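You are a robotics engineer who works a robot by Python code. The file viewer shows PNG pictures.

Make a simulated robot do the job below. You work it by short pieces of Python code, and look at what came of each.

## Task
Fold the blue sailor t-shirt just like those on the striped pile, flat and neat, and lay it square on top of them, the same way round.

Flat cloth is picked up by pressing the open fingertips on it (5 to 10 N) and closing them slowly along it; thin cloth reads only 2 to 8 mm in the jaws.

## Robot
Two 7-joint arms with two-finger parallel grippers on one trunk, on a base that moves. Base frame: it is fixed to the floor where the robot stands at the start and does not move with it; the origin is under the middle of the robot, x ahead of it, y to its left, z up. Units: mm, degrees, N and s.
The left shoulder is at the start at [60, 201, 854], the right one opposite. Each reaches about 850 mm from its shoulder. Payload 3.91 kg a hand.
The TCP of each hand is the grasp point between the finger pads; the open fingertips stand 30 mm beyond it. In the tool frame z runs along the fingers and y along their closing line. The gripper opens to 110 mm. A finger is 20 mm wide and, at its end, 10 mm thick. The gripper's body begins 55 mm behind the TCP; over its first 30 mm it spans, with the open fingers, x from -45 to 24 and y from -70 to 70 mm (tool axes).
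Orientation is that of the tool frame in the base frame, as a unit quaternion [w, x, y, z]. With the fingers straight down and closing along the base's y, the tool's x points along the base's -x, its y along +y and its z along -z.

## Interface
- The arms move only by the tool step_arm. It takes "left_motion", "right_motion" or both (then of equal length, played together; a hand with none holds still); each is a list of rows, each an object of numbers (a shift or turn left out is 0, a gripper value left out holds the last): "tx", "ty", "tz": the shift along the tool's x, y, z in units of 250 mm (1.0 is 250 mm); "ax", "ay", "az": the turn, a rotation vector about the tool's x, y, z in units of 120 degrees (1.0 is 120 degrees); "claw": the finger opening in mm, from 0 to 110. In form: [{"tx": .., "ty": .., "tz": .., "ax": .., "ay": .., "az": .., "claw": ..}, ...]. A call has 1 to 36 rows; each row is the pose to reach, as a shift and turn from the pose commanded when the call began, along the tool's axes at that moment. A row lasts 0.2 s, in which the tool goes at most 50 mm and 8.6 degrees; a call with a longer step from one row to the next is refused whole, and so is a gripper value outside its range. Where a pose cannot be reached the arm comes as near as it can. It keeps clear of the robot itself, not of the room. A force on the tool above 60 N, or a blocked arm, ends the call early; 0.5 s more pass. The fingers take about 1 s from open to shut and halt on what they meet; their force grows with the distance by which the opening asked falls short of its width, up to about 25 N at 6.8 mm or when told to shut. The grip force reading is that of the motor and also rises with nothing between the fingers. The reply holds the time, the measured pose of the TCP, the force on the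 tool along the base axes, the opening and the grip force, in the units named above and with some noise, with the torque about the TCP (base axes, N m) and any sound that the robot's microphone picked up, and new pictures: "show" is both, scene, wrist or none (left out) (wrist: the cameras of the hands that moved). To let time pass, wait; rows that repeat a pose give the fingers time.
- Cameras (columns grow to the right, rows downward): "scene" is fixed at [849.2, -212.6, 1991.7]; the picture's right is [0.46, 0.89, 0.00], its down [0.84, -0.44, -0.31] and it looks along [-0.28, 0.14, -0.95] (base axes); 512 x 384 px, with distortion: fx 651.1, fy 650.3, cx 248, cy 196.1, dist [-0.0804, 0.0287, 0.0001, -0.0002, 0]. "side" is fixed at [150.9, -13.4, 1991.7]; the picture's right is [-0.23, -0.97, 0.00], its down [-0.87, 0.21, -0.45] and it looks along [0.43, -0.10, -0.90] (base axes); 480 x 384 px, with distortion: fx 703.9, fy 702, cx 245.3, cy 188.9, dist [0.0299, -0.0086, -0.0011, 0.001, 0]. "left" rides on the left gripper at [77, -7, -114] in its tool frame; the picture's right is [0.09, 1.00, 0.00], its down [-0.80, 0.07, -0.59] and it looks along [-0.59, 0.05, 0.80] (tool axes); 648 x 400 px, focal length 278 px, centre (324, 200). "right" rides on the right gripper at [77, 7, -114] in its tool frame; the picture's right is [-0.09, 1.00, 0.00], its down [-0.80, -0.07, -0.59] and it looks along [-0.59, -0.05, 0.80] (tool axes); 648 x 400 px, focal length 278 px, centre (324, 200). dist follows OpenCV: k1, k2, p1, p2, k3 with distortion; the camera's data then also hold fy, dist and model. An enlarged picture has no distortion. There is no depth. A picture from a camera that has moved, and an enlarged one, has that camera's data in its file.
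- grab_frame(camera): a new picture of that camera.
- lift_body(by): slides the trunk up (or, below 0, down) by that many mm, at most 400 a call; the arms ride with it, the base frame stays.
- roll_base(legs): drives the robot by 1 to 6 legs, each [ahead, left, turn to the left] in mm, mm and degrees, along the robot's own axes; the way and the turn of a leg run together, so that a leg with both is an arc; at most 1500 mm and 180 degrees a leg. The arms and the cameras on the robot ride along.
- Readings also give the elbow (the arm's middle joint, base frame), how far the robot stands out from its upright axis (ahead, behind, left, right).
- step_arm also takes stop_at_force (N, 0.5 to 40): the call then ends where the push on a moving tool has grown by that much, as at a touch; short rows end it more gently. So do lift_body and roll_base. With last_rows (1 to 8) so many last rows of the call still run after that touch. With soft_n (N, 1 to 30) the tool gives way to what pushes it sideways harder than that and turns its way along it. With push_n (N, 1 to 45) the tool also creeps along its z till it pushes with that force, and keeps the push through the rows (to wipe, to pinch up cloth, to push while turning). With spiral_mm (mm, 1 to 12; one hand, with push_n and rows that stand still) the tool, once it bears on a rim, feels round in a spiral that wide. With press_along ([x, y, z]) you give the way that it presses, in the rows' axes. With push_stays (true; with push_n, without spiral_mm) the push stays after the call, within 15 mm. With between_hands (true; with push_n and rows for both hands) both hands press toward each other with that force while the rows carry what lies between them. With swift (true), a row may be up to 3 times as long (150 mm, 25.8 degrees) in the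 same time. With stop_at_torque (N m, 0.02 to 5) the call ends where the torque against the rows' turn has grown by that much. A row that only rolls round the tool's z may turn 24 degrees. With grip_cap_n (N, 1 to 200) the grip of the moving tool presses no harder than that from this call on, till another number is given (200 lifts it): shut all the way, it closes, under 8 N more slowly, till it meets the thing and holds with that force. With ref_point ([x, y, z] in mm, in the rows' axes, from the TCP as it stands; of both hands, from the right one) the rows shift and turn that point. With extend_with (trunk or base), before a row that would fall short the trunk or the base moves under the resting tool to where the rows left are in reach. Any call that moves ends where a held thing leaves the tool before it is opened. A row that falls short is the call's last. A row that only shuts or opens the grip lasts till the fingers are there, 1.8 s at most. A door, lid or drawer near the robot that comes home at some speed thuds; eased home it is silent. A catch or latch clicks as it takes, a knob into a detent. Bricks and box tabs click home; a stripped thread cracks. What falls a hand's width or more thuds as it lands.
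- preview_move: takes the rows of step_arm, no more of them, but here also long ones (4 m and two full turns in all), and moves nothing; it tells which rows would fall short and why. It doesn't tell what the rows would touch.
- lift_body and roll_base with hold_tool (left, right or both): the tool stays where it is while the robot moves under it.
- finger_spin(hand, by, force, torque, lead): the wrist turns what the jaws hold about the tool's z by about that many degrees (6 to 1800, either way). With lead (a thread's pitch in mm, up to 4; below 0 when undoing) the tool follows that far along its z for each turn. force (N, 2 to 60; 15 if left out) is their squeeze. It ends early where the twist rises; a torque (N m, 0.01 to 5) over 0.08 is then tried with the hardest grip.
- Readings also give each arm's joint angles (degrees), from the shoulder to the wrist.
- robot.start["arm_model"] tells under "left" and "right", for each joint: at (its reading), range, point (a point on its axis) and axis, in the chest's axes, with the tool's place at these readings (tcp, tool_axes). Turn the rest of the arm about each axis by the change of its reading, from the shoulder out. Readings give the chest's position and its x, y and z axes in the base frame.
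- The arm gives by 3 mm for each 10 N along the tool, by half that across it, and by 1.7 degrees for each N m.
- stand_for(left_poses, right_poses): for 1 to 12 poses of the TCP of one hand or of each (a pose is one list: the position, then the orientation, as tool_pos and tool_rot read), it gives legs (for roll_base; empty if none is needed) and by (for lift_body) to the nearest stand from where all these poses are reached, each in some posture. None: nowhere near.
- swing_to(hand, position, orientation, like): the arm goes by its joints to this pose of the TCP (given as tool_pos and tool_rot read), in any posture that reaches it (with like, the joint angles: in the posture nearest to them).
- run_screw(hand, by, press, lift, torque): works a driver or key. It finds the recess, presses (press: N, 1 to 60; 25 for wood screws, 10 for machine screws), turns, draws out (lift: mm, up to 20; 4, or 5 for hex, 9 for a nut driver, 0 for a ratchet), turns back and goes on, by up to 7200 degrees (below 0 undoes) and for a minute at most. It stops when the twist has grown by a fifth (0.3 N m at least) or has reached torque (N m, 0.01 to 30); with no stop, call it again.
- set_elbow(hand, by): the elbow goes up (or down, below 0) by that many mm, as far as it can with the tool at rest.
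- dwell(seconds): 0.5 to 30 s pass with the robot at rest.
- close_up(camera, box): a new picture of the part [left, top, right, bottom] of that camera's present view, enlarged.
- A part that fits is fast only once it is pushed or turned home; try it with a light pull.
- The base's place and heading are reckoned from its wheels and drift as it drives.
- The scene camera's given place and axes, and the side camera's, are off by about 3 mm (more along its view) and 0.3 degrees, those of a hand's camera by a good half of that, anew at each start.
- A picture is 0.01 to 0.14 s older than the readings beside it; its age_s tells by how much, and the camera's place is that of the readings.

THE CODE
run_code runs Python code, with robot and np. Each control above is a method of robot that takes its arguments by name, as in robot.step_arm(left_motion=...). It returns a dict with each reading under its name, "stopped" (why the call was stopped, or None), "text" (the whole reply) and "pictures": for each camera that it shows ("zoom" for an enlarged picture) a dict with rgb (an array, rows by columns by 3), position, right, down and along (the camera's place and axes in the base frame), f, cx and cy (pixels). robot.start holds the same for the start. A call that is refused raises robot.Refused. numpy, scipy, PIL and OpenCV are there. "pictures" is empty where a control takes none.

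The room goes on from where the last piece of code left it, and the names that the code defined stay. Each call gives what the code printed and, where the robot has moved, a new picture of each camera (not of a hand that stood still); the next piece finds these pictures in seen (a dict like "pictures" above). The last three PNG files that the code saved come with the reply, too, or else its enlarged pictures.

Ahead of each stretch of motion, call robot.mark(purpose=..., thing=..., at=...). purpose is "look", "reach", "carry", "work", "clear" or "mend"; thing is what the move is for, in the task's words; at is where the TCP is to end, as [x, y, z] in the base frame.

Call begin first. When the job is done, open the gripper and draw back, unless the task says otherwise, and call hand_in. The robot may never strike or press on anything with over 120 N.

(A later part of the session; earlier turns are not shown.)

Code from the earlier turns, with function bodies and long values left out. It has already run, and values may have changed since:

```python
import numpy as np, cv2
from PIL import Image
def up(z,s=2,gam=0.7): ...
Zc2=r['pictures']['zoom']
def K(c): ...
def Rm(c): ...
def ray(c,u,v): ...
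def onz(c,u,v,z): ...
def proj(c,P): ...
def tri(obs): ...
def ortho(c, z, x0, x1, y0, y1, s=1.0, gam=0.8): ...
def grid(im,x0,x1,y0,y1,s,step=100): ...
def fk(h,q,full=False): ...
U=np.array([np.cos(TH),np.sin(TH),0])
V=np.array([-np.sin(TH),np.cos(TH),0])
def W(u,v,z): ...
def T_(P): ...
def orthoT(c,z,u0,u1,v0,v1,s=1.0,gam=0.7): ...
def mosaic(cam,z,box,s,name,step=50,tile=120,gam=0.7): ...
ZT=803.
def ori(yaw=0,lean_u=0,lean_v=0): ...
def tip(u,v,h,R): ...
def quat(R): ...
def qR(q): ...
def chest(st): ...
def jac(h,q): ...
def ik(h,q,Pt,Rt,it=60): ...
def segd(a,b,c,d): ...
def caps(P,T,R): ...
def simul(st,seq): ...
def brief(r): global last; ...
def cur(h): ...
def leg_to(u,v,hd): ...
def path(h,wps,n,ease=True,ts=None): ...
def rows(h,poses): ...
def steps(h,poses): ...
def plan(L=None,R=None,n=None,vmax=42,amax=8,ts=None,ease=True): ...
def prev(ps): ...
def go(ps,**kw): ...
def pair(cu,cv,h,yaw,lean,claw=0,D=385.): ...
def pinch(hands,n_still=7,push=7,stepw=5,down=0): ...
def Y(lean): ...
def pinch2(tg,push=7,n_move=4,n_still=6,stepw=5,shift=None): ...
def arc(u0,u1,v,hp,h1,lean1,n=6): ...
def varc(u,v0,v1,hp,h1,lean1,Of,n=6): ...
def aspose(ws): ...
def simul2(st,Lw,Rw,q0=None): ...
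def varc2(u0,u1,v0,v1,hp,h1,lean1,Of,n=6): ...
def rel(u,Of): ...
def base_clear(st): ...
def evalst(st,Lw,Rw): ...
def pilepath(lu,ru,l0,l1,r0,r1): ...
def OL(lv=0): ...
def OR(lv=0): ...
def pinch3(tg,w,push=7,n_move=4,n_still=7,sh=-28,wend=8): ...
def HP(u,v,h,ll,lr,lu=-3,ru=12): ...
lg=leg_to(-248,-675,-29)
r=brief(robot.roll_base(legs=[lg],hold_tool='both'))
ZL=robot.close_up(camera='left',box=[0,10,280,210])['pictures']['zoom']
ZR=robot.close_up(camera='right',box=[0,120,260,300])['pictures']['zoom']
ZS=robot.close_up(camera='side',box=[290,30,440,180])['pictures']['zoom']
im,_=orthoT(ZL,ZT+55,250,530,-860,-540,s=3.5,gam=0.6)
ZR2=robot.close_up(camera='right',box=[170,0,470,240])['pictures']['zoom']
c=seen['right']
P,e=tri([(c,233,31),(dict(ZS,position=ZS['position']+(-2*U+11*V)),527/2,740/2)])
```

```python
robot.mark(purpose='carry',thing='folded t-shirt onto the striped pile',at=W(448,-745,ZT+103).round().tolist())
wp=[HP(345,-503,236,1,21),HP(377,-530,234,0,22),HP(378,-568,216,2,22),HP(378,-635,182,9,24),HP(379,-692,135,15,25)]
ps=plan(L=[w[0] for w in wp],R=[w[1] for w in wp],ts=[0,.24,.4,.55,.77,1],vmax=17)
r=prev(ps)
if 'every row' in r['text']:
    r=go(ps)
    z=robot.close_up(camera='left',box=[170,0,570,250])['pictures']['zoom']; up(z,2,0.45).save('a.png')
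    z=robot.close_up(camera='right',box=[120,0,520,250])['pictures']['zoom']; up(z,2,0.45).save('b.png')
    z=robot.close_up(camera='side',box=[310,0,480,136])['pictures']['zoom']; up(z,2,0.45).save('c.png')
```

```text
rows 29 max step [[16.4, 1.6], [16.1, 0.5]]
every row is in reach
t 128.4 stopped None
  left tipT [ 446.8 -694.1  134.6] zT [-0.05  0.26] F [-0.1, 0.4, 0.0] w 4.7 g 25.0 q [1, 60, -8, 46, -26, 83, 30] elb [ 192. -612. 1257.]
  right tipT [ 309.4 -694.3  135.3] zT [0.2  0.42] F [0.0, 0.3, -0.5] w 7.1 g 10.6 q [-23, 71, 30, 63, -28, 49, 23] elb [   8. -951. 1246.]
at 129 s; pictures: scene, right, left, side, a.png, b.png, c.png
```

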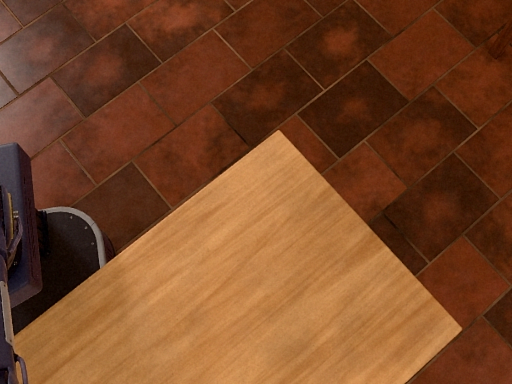

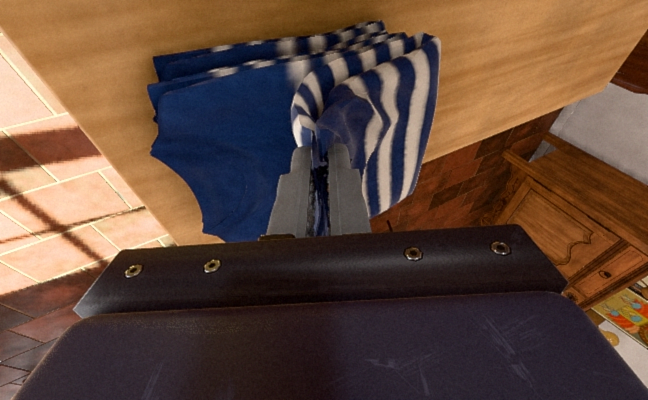

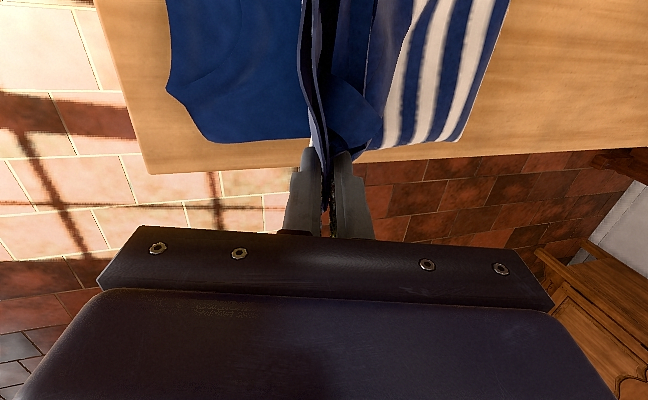

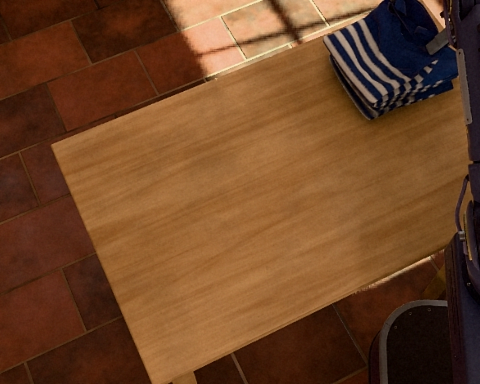

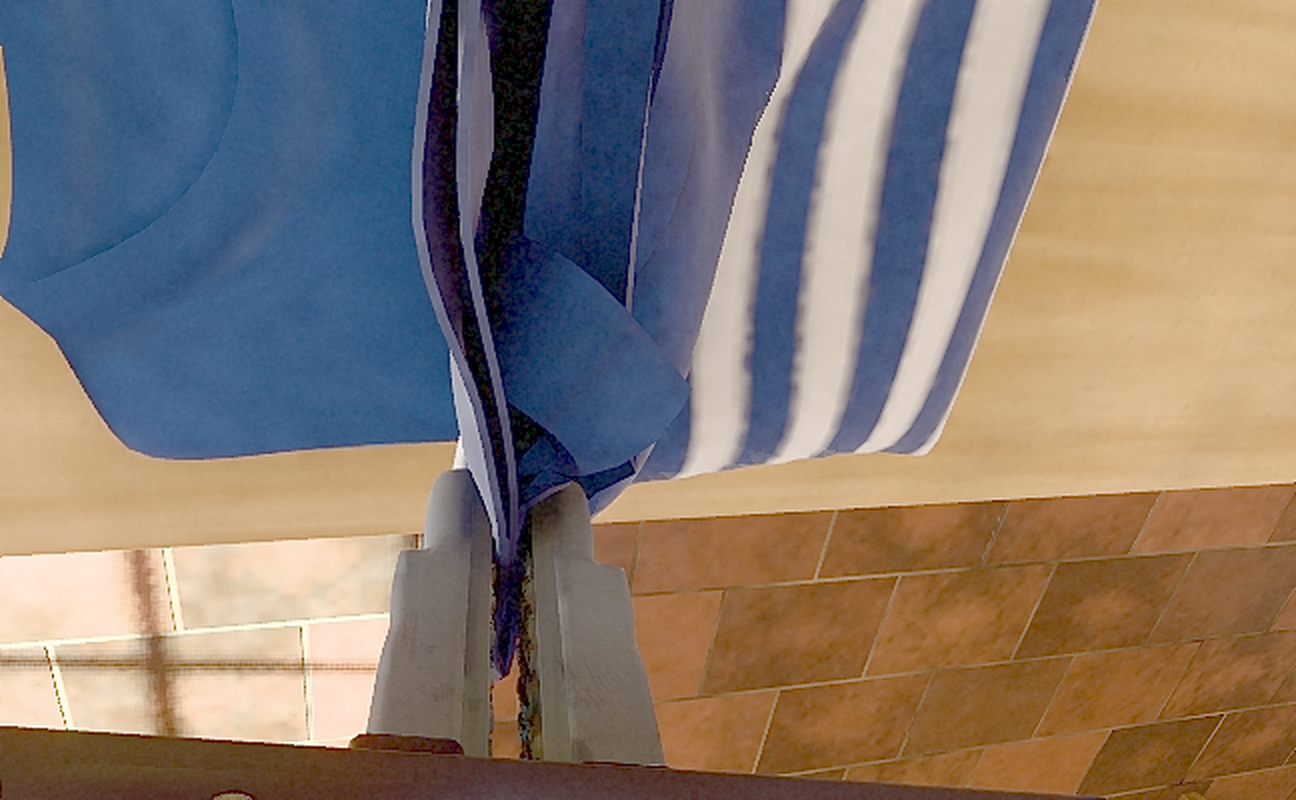

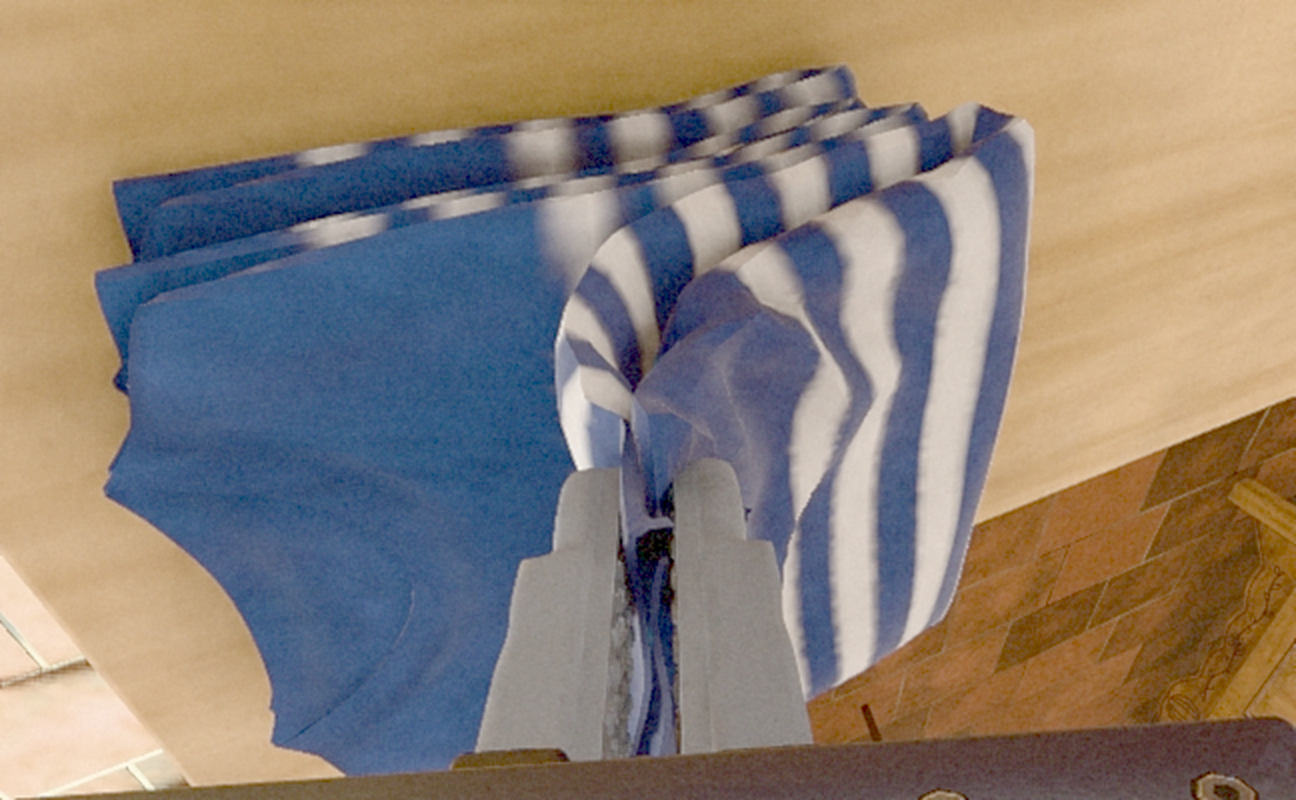

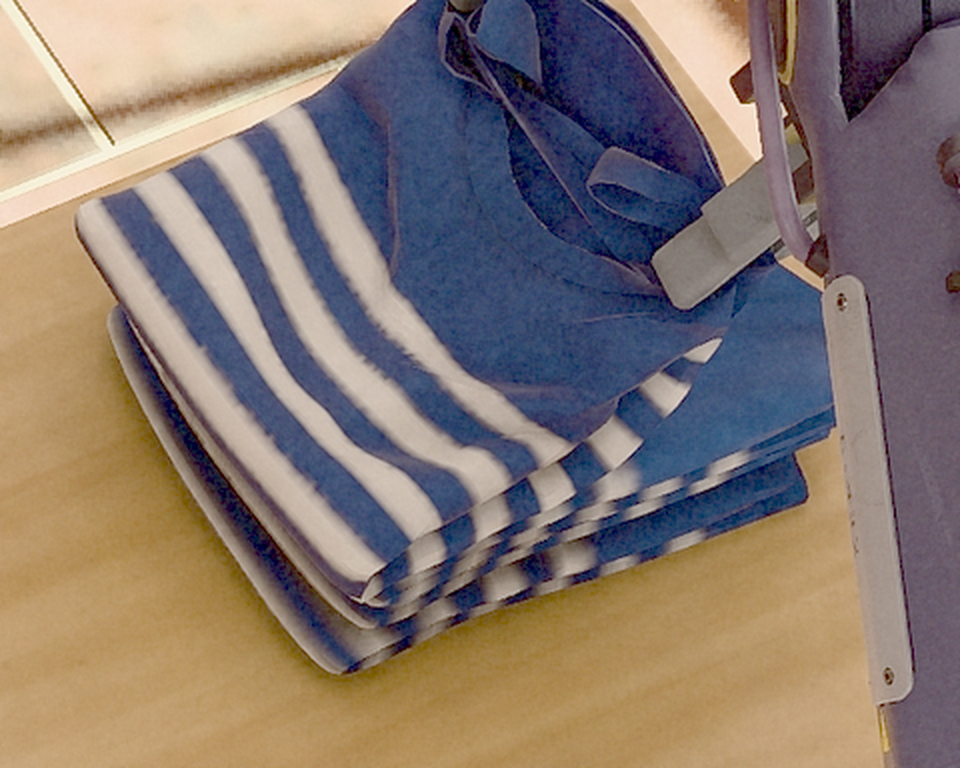

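```python
ZR=robot.close_up(camera='right',box=[120,0,520,250])['pictures']['zoom']
ZL=robot.close_up(camera='left',box=[170,0,570,250])['pictures']['zoom']
ZS=robot.close_up(camera='side',box=[310,0,480,136])['pictures']['zoom']
OFF=-2*U+11*V
def so(z): return dict(z,position=z['position']+OFF)
for n_,obs in [('pile bottom corner',[(ZR,845,68),(so(ZS),345,673)]),('pile bottom hem',[(ZR,113,182),(so(ZS),805,500)]),('my near fold top',[(ZR,1025,120),(so(ZS),365,587)]),('my near fold low',[(ZR,972,104),(so(ZS),378,606)]),('my far fold',[(ZL,930,453),(so(ZS),82,207)]),('my far fold R',[(ZL,930,453),(ZR,945,615)])]:
    P,e=tri([(c,a/2,b/2) for c,a,b in obs]); print(n_,(T_(P)-[0,0,ZT]).round(1),e)
```

```text
pile bottom corner [ 287.7 -573.9   11. ] [array([0.1, 0.5]), array([0.2, 0.3])]
pile bottom hem [ 284.9 -767.    -3.2] [array([2.5, 3.2]), array([1.4, 1.5])]
my near fold top [ 283.9 -567.1   76. ] [array([-0.1, -1.2]), array([-0.3, -0.7])]
my near fold low [ 282.2 -573.2   63.5] [array([-0.2, -2.2]), array([-0.6, -1.3])]
my far fold [ 461.  -555.2   81.6] [array([-0.3, -2. ]), array([-0.8, -1.4])]
my far fold R [ 464.3 -549.    77. ] [array([1.6, 0.2]), array([-1.1, -0.1])]
at 129 s; pictures: 346_zoom.png, 347_zoom.png, 348_zoom.png
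```

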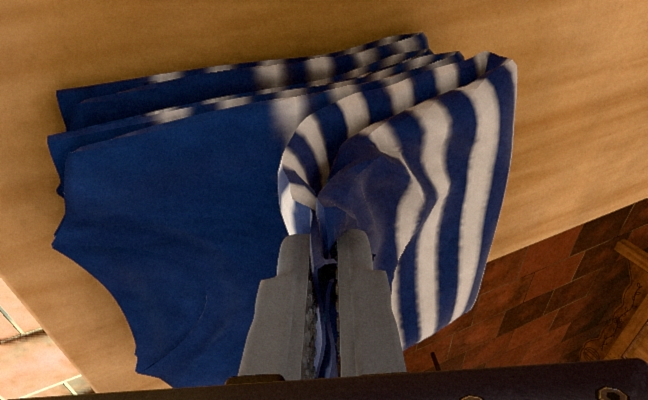

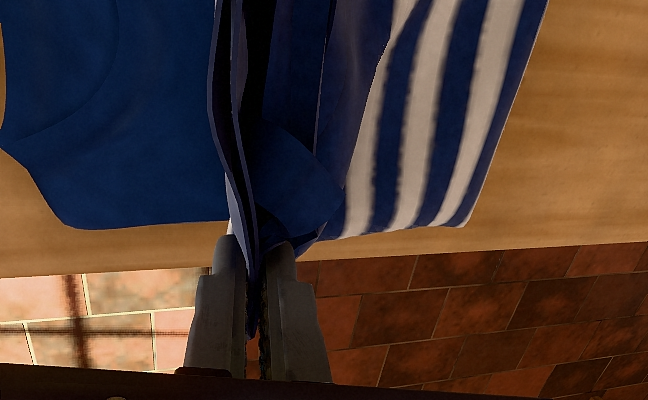

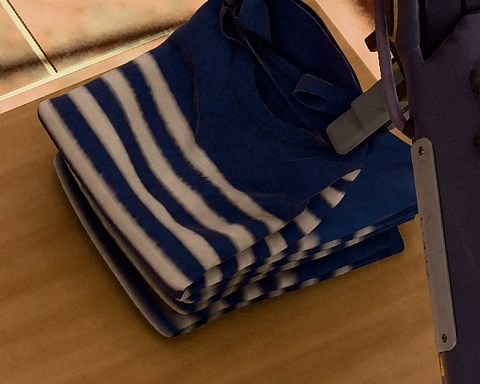

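```python
wp=[HP(381,-722,106,19,26),HP(381.5,-739,77,22,28)]
ps=plan(L=[w[0] for w in wp],R=[w[1] for w in wp],ts=[0,.55,1],vmax=10)
r=prev(ps)
def look3():
    global ZL,ZR,ZS
    ZL=robot.close_up(camera='left',box=[170,0,570,250])['pictures']['zoom']; up(ZL,2,0.45).save('a.png')
    ZR=robot.close_up(camera='right',box=[170,0,570,250])['pictures']['zoom']; up(ZR,2,0.45).save('b.png')
    ZS=robot.close_up(camera='side',box=[310,0,480,136])['pictures']['zoom']; up(ZS,2,0.45).save('c.png')
if 'every row' in r['text']:
    r=go(ps,stop_at_force=6); look3()
```

```text
rows 10 max step [[9.8, 1.0], [9.7, 0.6]]
every row is in reach
t 132.8 stopped None
  left tipT [ 450.3 -738.7   77.7] zT [-0.05  0.38] F [-0.6, 0.4, 1.3] w 4.7 g 24.9 q [-2, 76, -10, 30, -28, 89, 34] elb [ 201. -670. 1181.]
  right tipT [ 312.6 -738.5   77.5] zT [0.2  0.46] F [-0.1, 0.1, 0.1] w 7.1 g 10.8 q [-15, 75, 30, 64, -28, 44, 15] elb [  13. -988. 1209.]
at 133 s; pictures: scene, right, left, side, a.png, b.png, c.png
```

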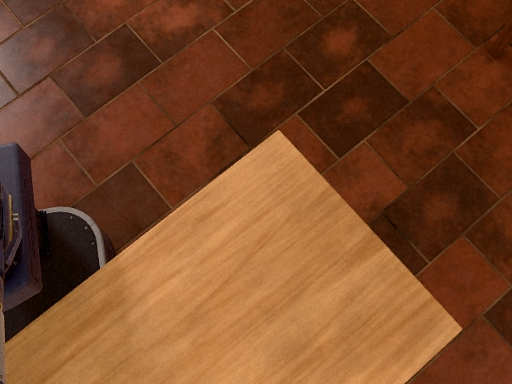

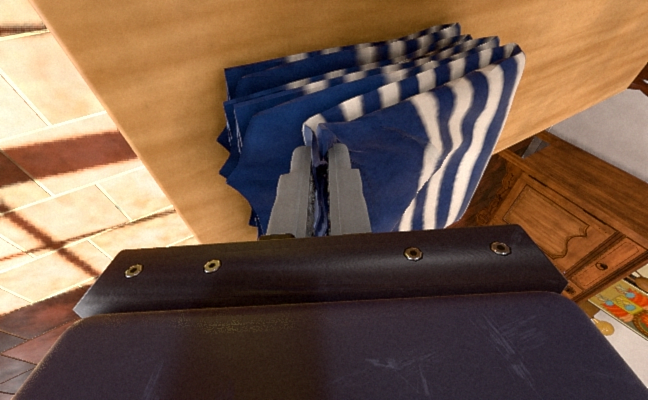

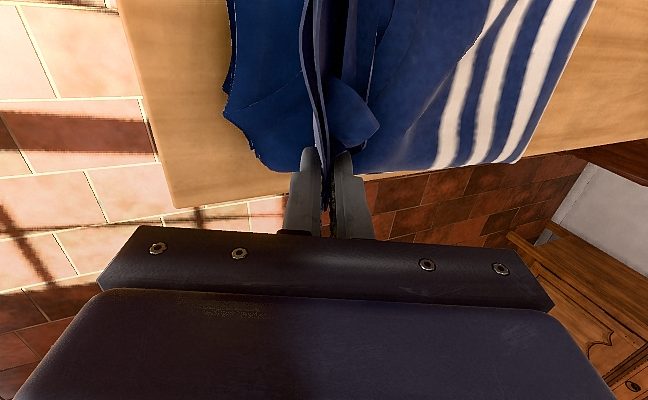

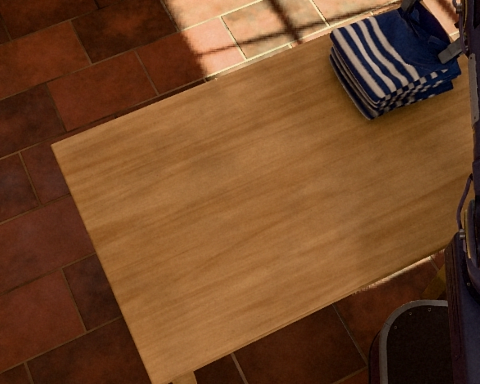

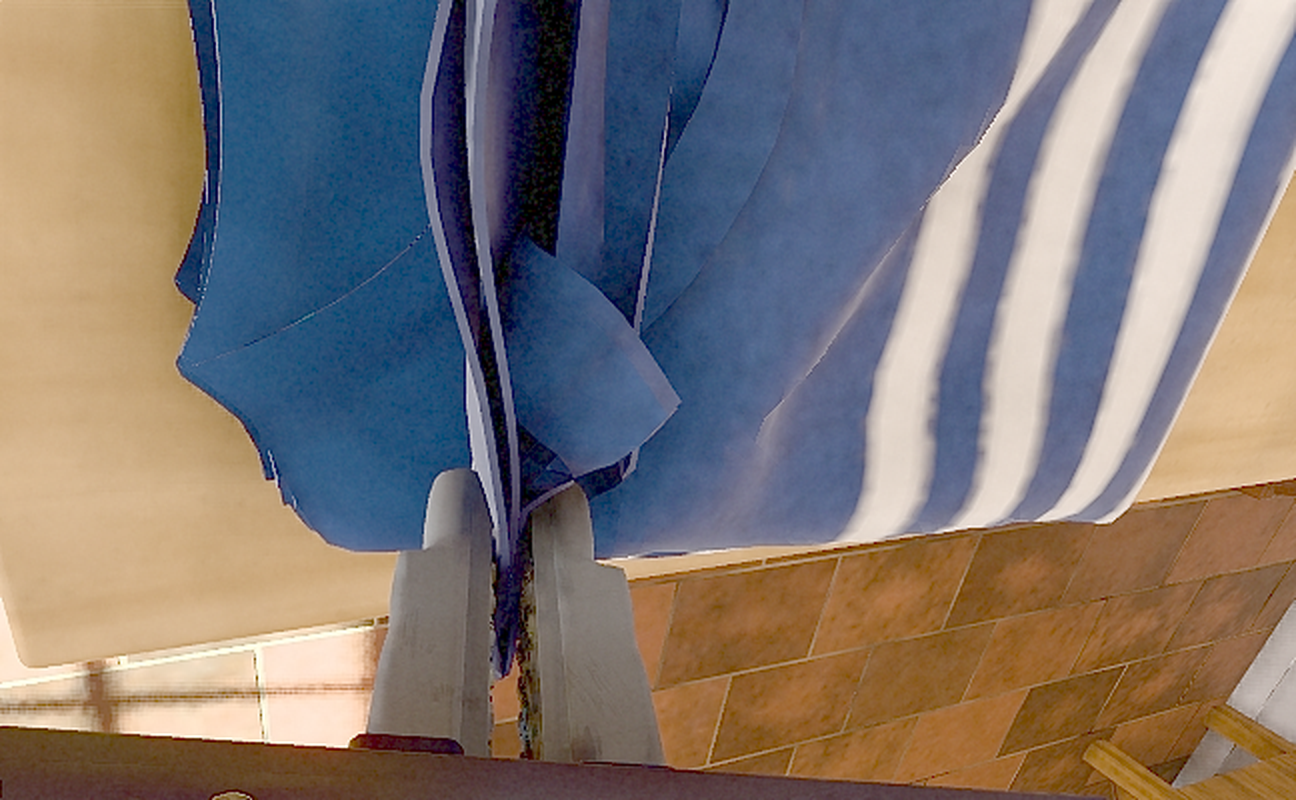

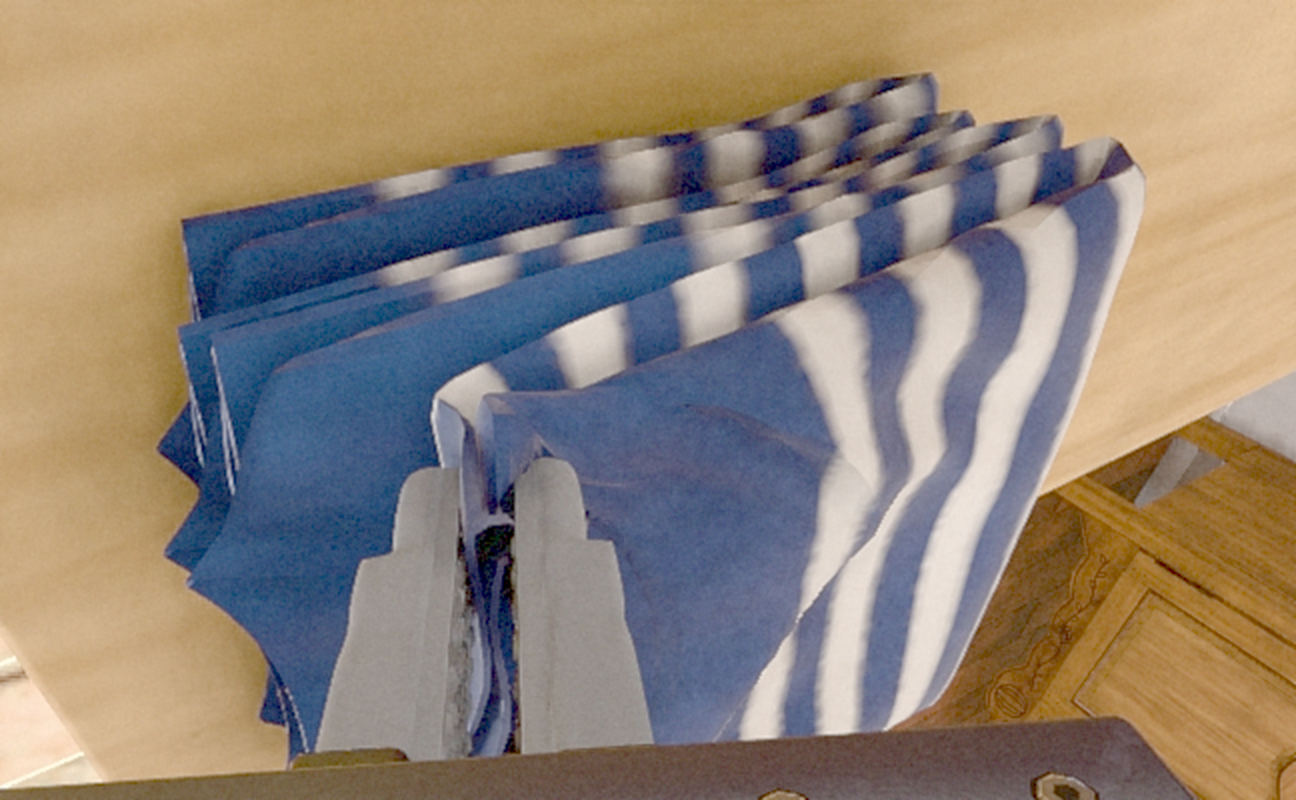

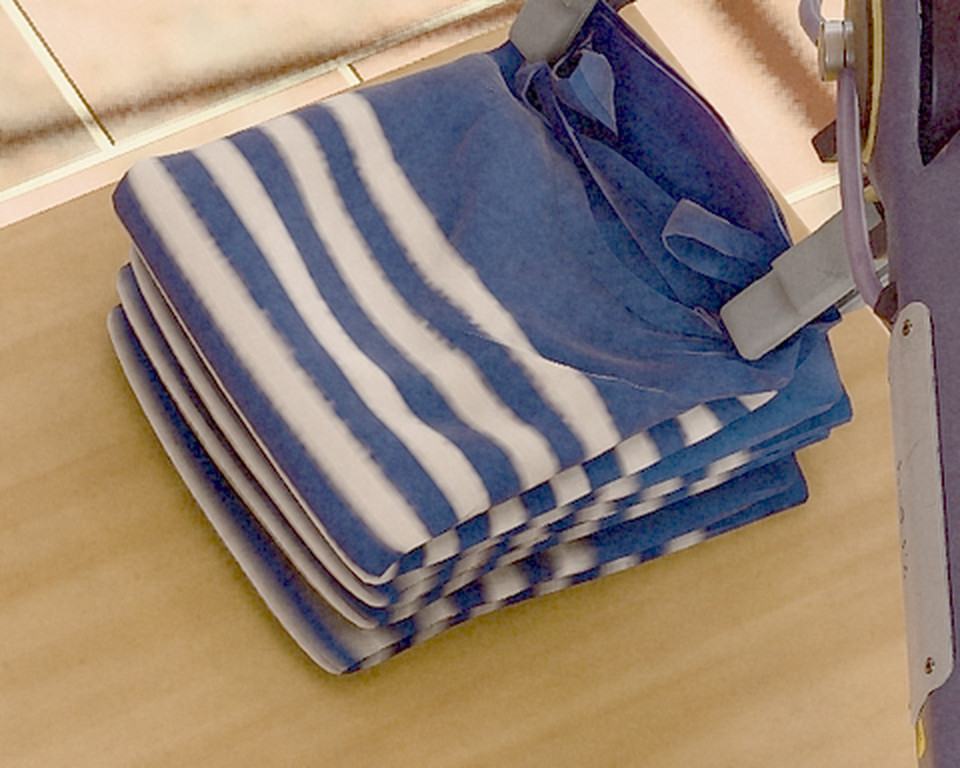

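```python
for n_,obs in [('pile bottom corner',[(ZR,930,74),(so(ZS),345,673)]),('pile top corner',[(ZR,1056,117),(so(ZS),385,608)]),('my near fold top',[(ZR,1135,167),(so(ZS),402,553)]),('my near fold apex',[(ZR,1118,140),(so(ZS),385,582)]),('my far fold',[(ZL,1112,522),(so(ZS),135,163)]),('my far stripe1',[(ZL,845,541),(so(ZS),360,93)]),('my near stripe1',[(ZR,776,320),(so(ZS),620,447)]),('pile tip far',[(ZL,180,365),(so(Zc2),460,182)]),('pile tip near',[(ZR,188,585),(so(Zc2),738,535)])]:
    P,e=tri([(c,a/2,b/2) for c,a,b in obs]); print(n_,(T_(P)-[0,0,ZT]).round(1),e)
im,_=orthoT(so(ZS),ZT+70,250,530,-860,-540,s=3.5,gam=0.55); Image.fromarray(grid(im,250,530,-860,-540,3.5,20)).save('a.png')
```

```text
pile bottom corner [ 287.4 -573.7   11.2] [array([0. , 1.1]), array([0.3, 0.7])]
pile top corner [ 284.7 -579.8   53.1] [array([-0. , -0.3]), array([-0.1, -0.2])]
my near fold top [ 288.  -583.9   77.6] [array([-0.1,  2.1]), array([0.3, 1.2])]
my near fold apex [ 286.  -577.8   68. ] [array([-0. ,  0.5]), array([0.1, 0.3])]
my far fold [ 465.9 -578.5   87.3] [array([-0.3, -2. ]), array([-0.5, -1.3])]
my far stripe1 [ 459.9 -665.3   87.2] [array([-0.6, -4.2]), array([-0.9, -2.4])]
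my near stripe1 [ 296.5 -675.    73.5] [array([-0.1, -1. ]), array([-0.1, -0.5])]
pile tip far [ 431.7 -790.8   46.2] [array([-1.5, -2.6]), array([-1.7, -1.7])]
pile tip near [ 331.2 -792.8   46.3] [array([-0. , -0.4]), array([-0. , -0.4])]
at 133 s; pictures: a.png
```

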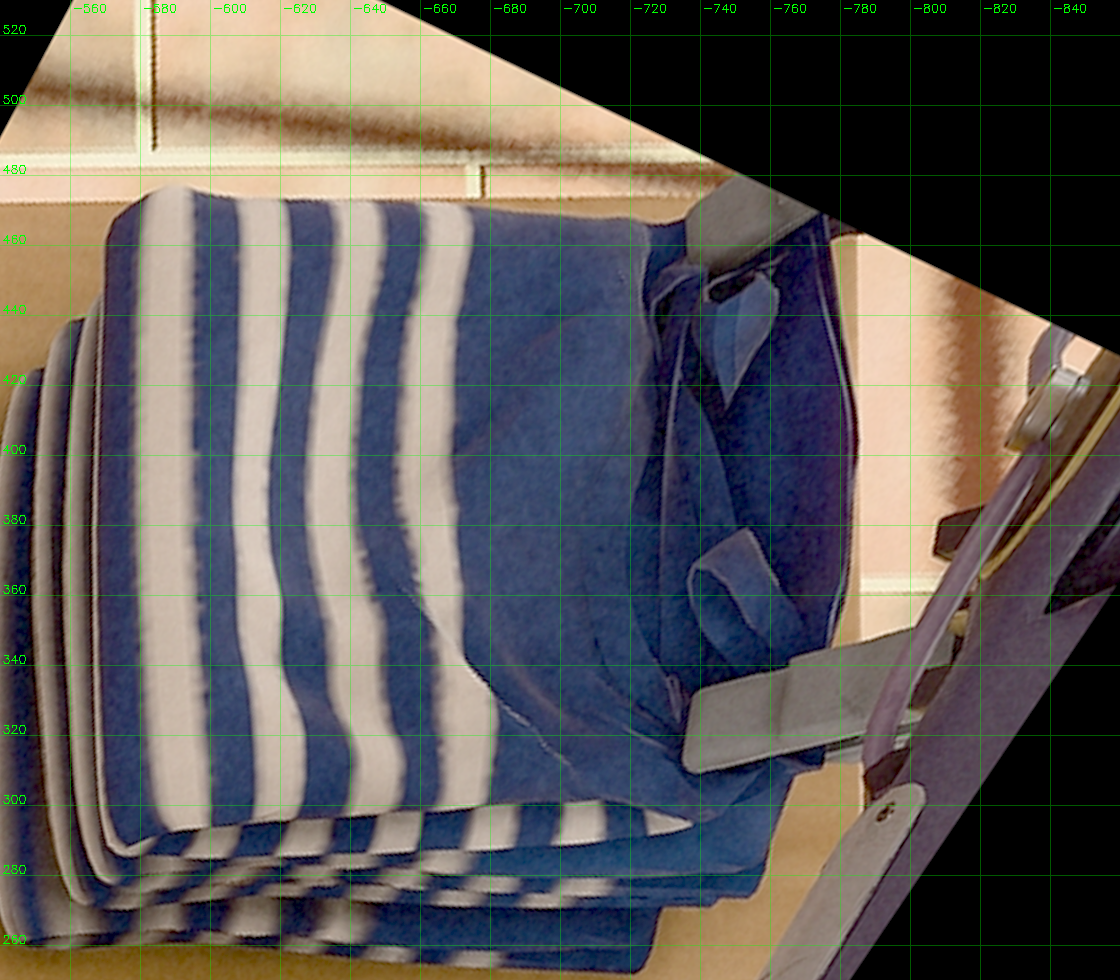

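```python
robot.mark(purpose='clear',thing='folded t-shirt',at=W(451,-800,ZT+150).round().tolist())
def rl(u,lu,l0,l1,l2): return [(u,-742,77,ori(0,lu,l0),0),(u,-744,79,ori(0,lu,l0-1),22),(u,-746,80,ori(0,lu,l0-2),24),(u,-778,83,ori(0,lu,l1),24),(u,-800,118,ori(0,lu,l2),26)]
ps=plan(L=rl(450.5,-3,22,13,5),R=rl(312,12,28,26,18),ts=[0,.12,.3,.45,.75,1],n=16,ease=False)
r=prev(ps)
if 'every row' in r['text']:
    r=go(ps); look3()
```

```text
rows 16 max step [[13.0, 2.2], [13.3, 2.9]]
every row is in reach
t 136.7 stopped None
  left tipT [ 451.1 -799.8  118. ] zT [-0.05  0.09] F [0.1, 0.2, 0.3] w 25.7 g 0.1 q [-2, 71, -3, 29, -20, 86, 32] elb [ 200. -654. 1206.]
  right tipT [ 312.  -800.8  118.2] zT [0.2  0.31] F [-0.4, -0.1, -0.4] w 25.4 g 0.1 q [-16, 68, 28, 65, -32, 52, 17] elb [  -6. -993. 1248.]
at 137 s; pictures: scene, right, left, side, a.png, b.png, c.png
```

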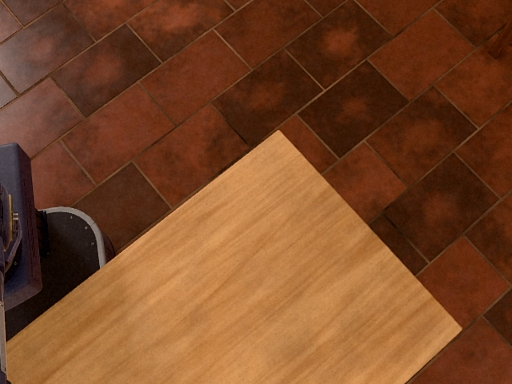

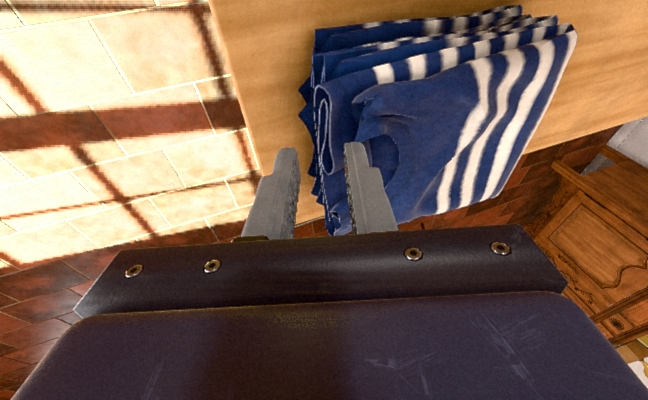

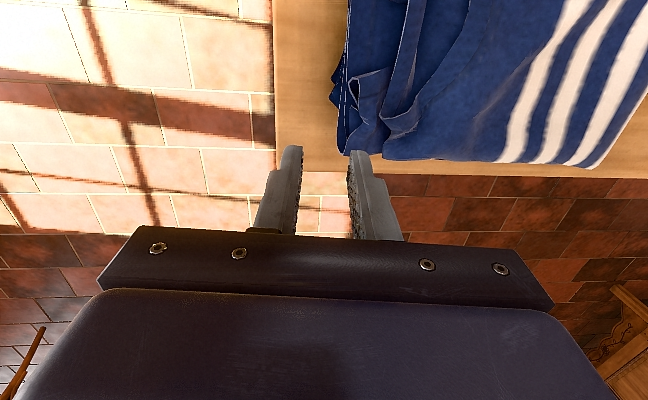

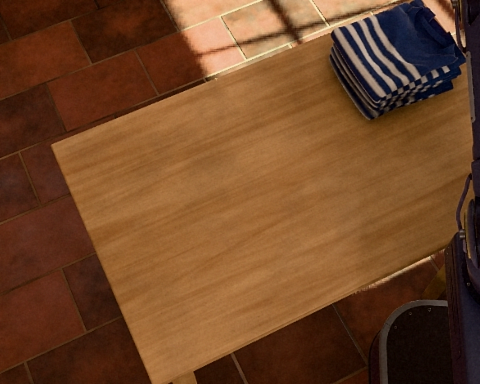

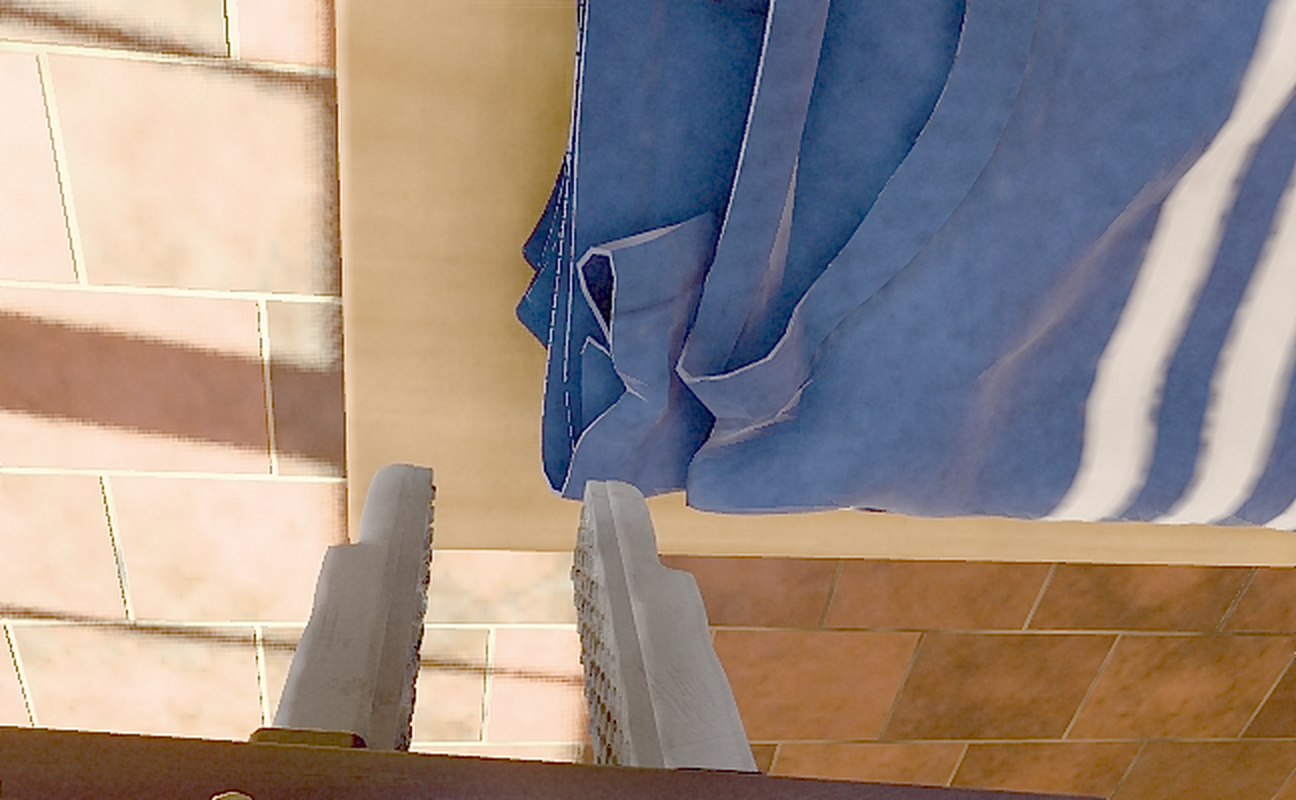

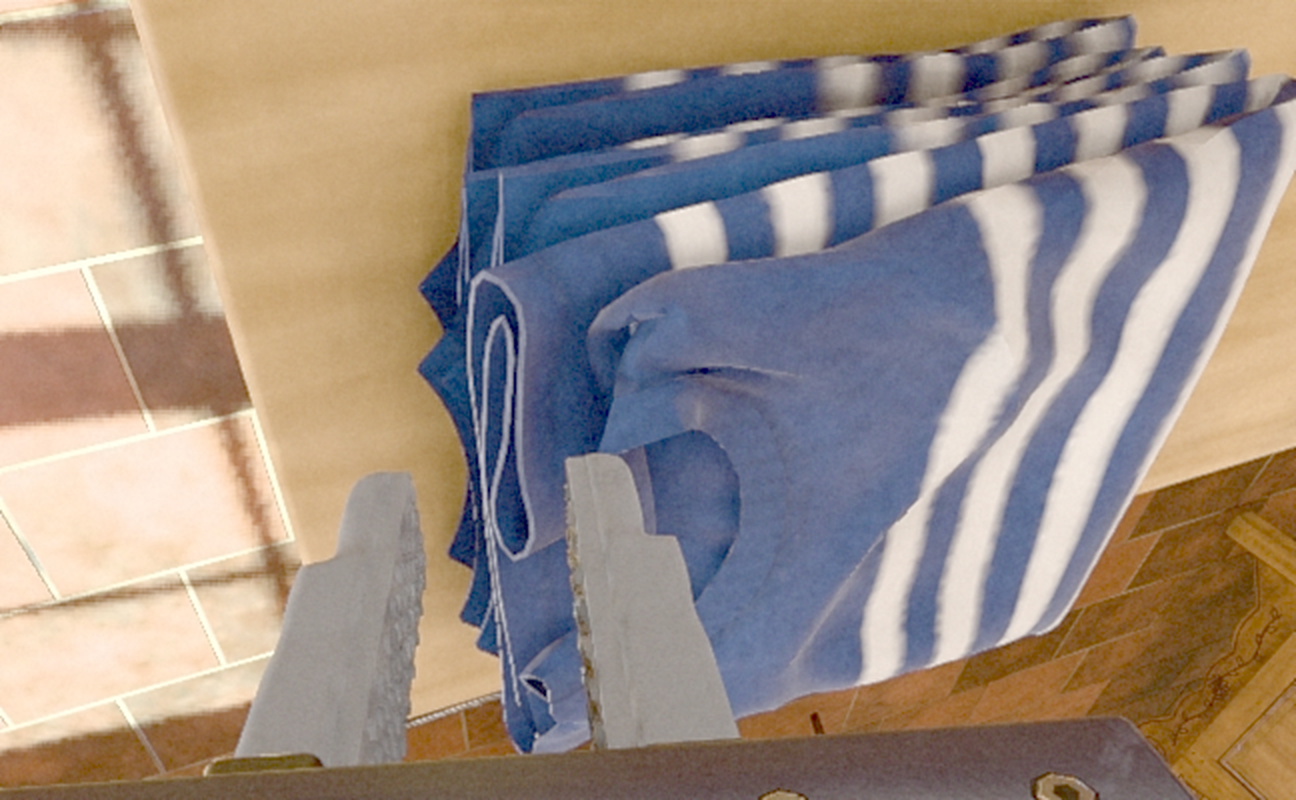

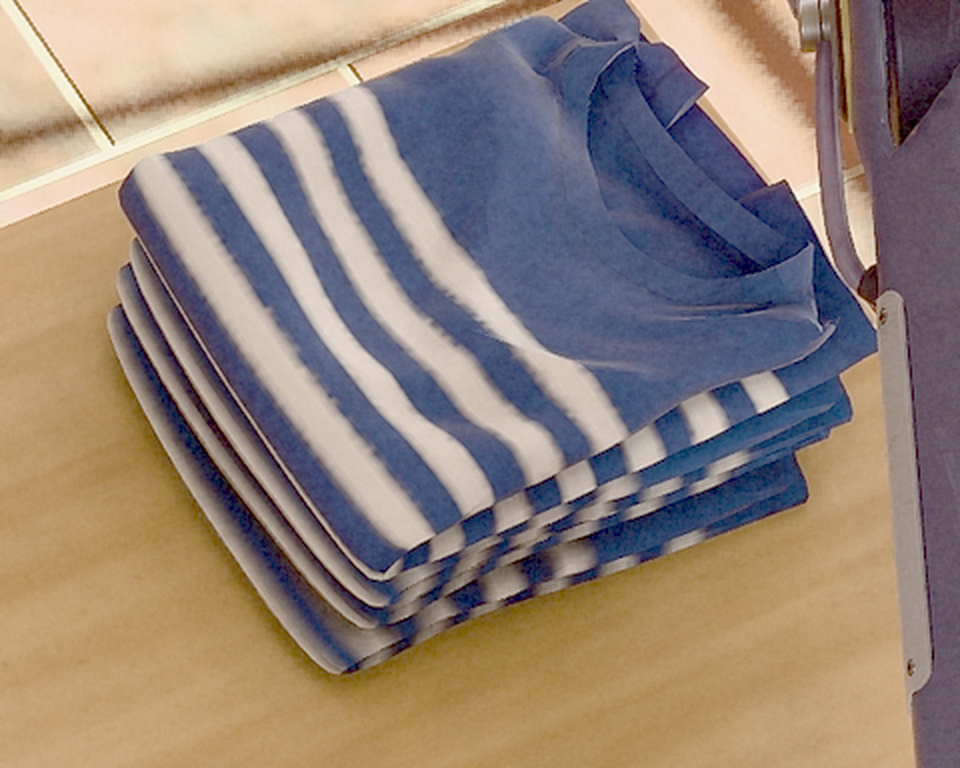

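```python
ZL=robot.close_up(camera='left',box=[320,0,500,175])['pictures']['zoom']; up(ZL,2,0.5).save('a.png')
ZR=robot.close_up(camera='right',box=[295,60,445,200])['pictures']['zoom']; up(ZR,2,0.5).save('b.png')
ZS=robot.close_up(camera='side',box=[385,0,480,76])['pictures']['zoom']; up(ZS,2,0.45).save('c.png')
```

```text
at 137 s; pictures: a.png, b.png, c.png
```

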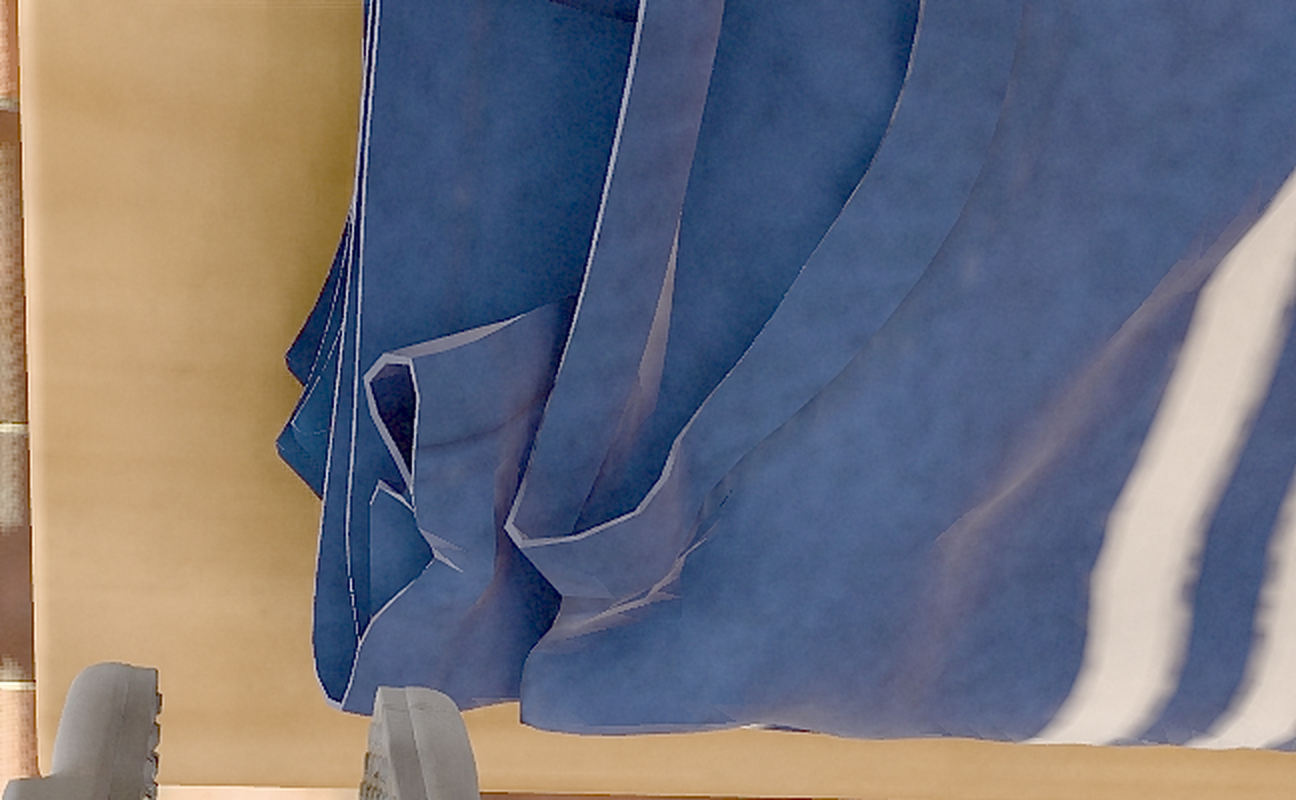

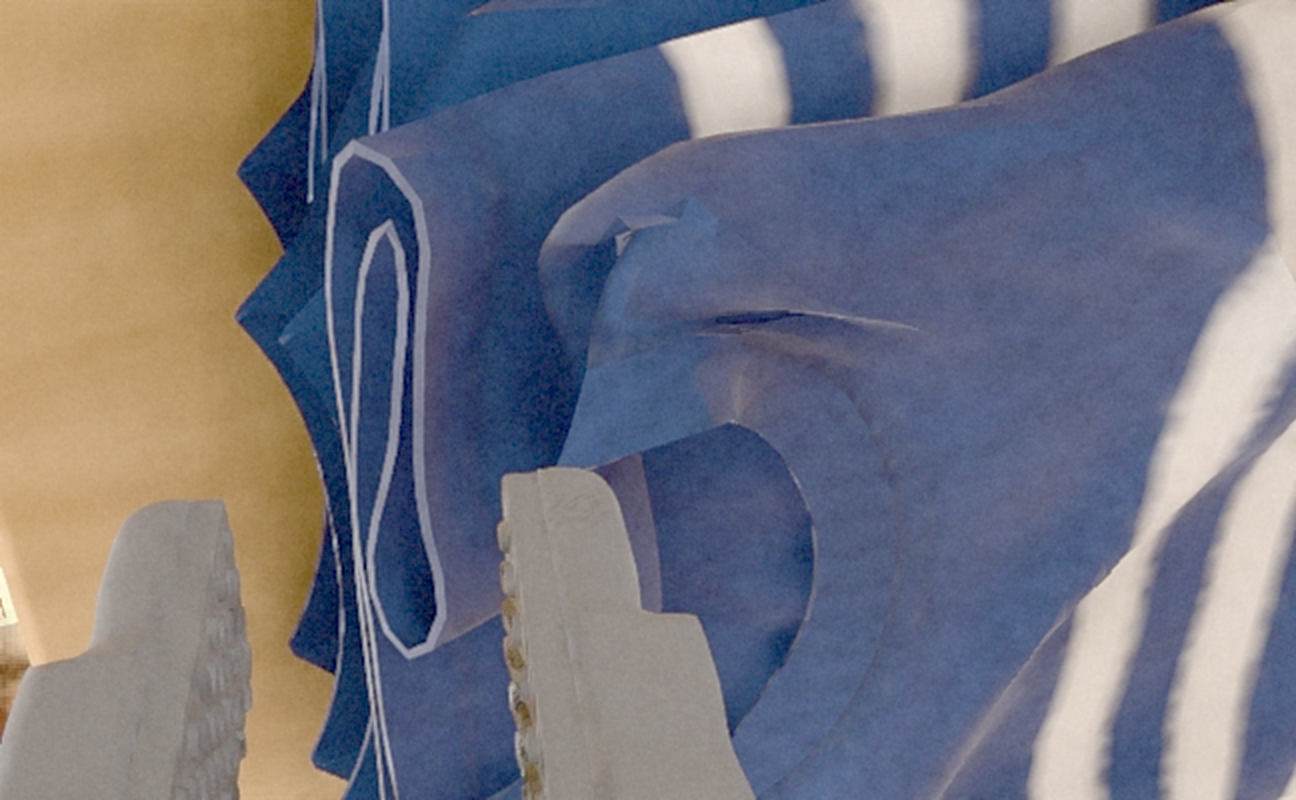

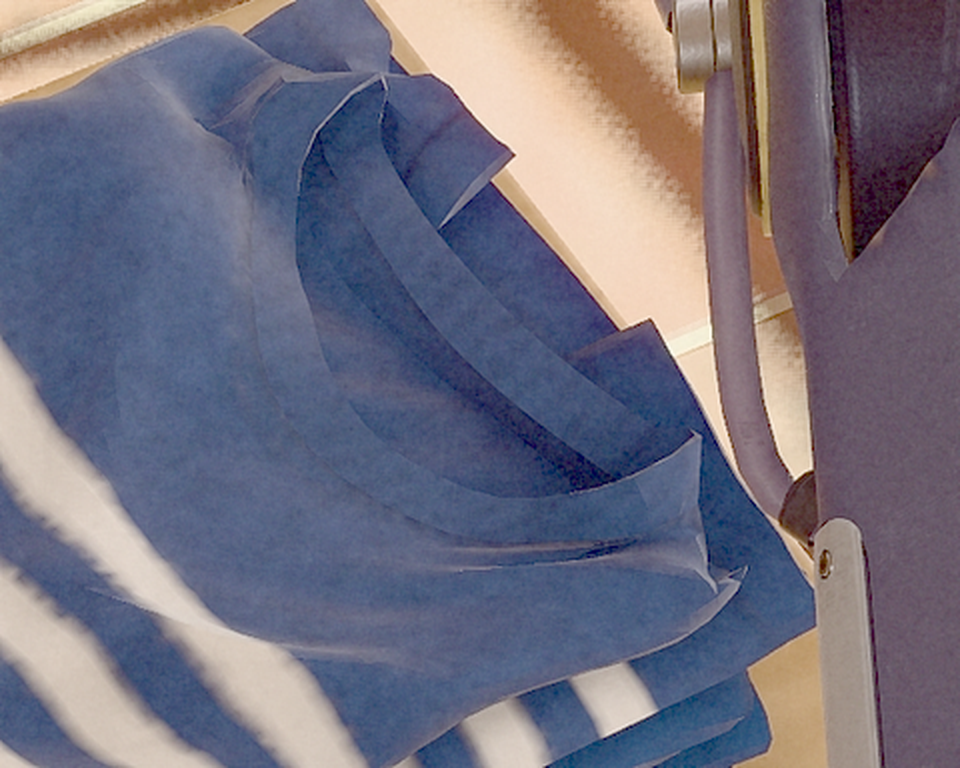

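```python
for n_,obs in [('far tip',[(ZL,515,532),(so(ZS),385,78)]),('far seam',[(ZL,560,598),(so(ZS),283,72)]),('far shoulder corner',[(ZL,523,715),(so(ZS),222,28)]),('far flap end',[(ZL,385,357),(so(ZS),514,155)]),('near tip',[(ZR,556,472),(so(ZS),697,432)]),('near shoulder',[(ZR,618,240),(so(ZS),716,590)]),('near shoulder2',[(ZR,545,262),(so(ZS),746,570)]),('near hem corner',[(ZR,352,145),(so(ZS),815,625)]),('near flap end',[(ZR,412,655),(so(ZS),650,321)]),('front scoop',[(ZL,917,15),(so(ZS),350,405)]),('crease',[(ZR,915,328),(so(ZS),452,570)])]:
    P,e=tri([(c,a/2,b/2) for c,a,b in obs]); print(n_,(T_(P)-[0,0,ZT]).round(1),e)
# back collar edge: intersect left-camera rays with the side camera's curve
cur_s=np.array([(385,150),(410,205),(470,270),(560,350),(640,412),(680,435)])
for p in [(545,420),(580,290),(615,140),(638,10)]:
    best=None
    for i in range(len(cur_s)-1):
        for t in np.linspace(0,1,15):
            q=cur_s[i]+(cur_s[i+1]-cur_s[i])*t
            P,e=tri([(ZL,p[0]/2,p[1]/2),(so(ZS),q[0]/2,q[1]/2)]); n=np.linalg.norm(e)
            if best is None or n<best[0]: best=(n,P)
    print('back edge',(T_(best[1])-[0,0,ZT]).round(1),round(best[0],1))
```

```text
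far tip [ 433.4 -763.    89.2] [array([-0.4, -1.7]), array([-0.8, -0.9])]
far seam [ 446.9 -750.7   81.4] [array([0.6, 3.3]), array([1.5, 2. ])]
far shoulder corner [ 468.4 -750.5   74. ] [array([-0.1, -1.2]), array([-0.5, -0.9])]
far flap end [ 413.2 -782.9   78. ] [array([-1.2, -3.3]), array([-1.8, -1.4])]
near tip [ 330.5 -769.1   90.5] [array([0.1, 4.7]), array([0.4, 3. ])]
near shoulder [ 304.  -758.5   81.6] [array([-0.2, -3.2]), array([-0.5, -1.8])]
near shoulder2 [ 305.9 -767.1   80.2] [array([-0.2, -1.9]), array([-0.3, -1.1])]
near hem corner [ 297.8 -784.2   61.2] [array([0.5, 2.4]), array([0.5, 1.3])]
near flap end [ 365.6 -784.9   77.7] [array([-0. ,  0.1]), array([-0. ,  0.1])]
front scoop [ 371.1 -720.3   79.6] [array([1.4, 6.1]), array([3. , 2.1])]
crease [ 327.7 -714.2   82.5] [array([-0. ,  3.1]), array([0.4, 2.1])]
back edge [ 420.3 -758.7   80.1] 0.7
back edge [ 403.7 -757.2   79.9] 0.8
back edge [ 385.8 -757.6   82.3] 1.5
back edge [ 372.4 -758.8   84.4] 1.9
at 137 s; pictures: none, as the robot has not moved
```

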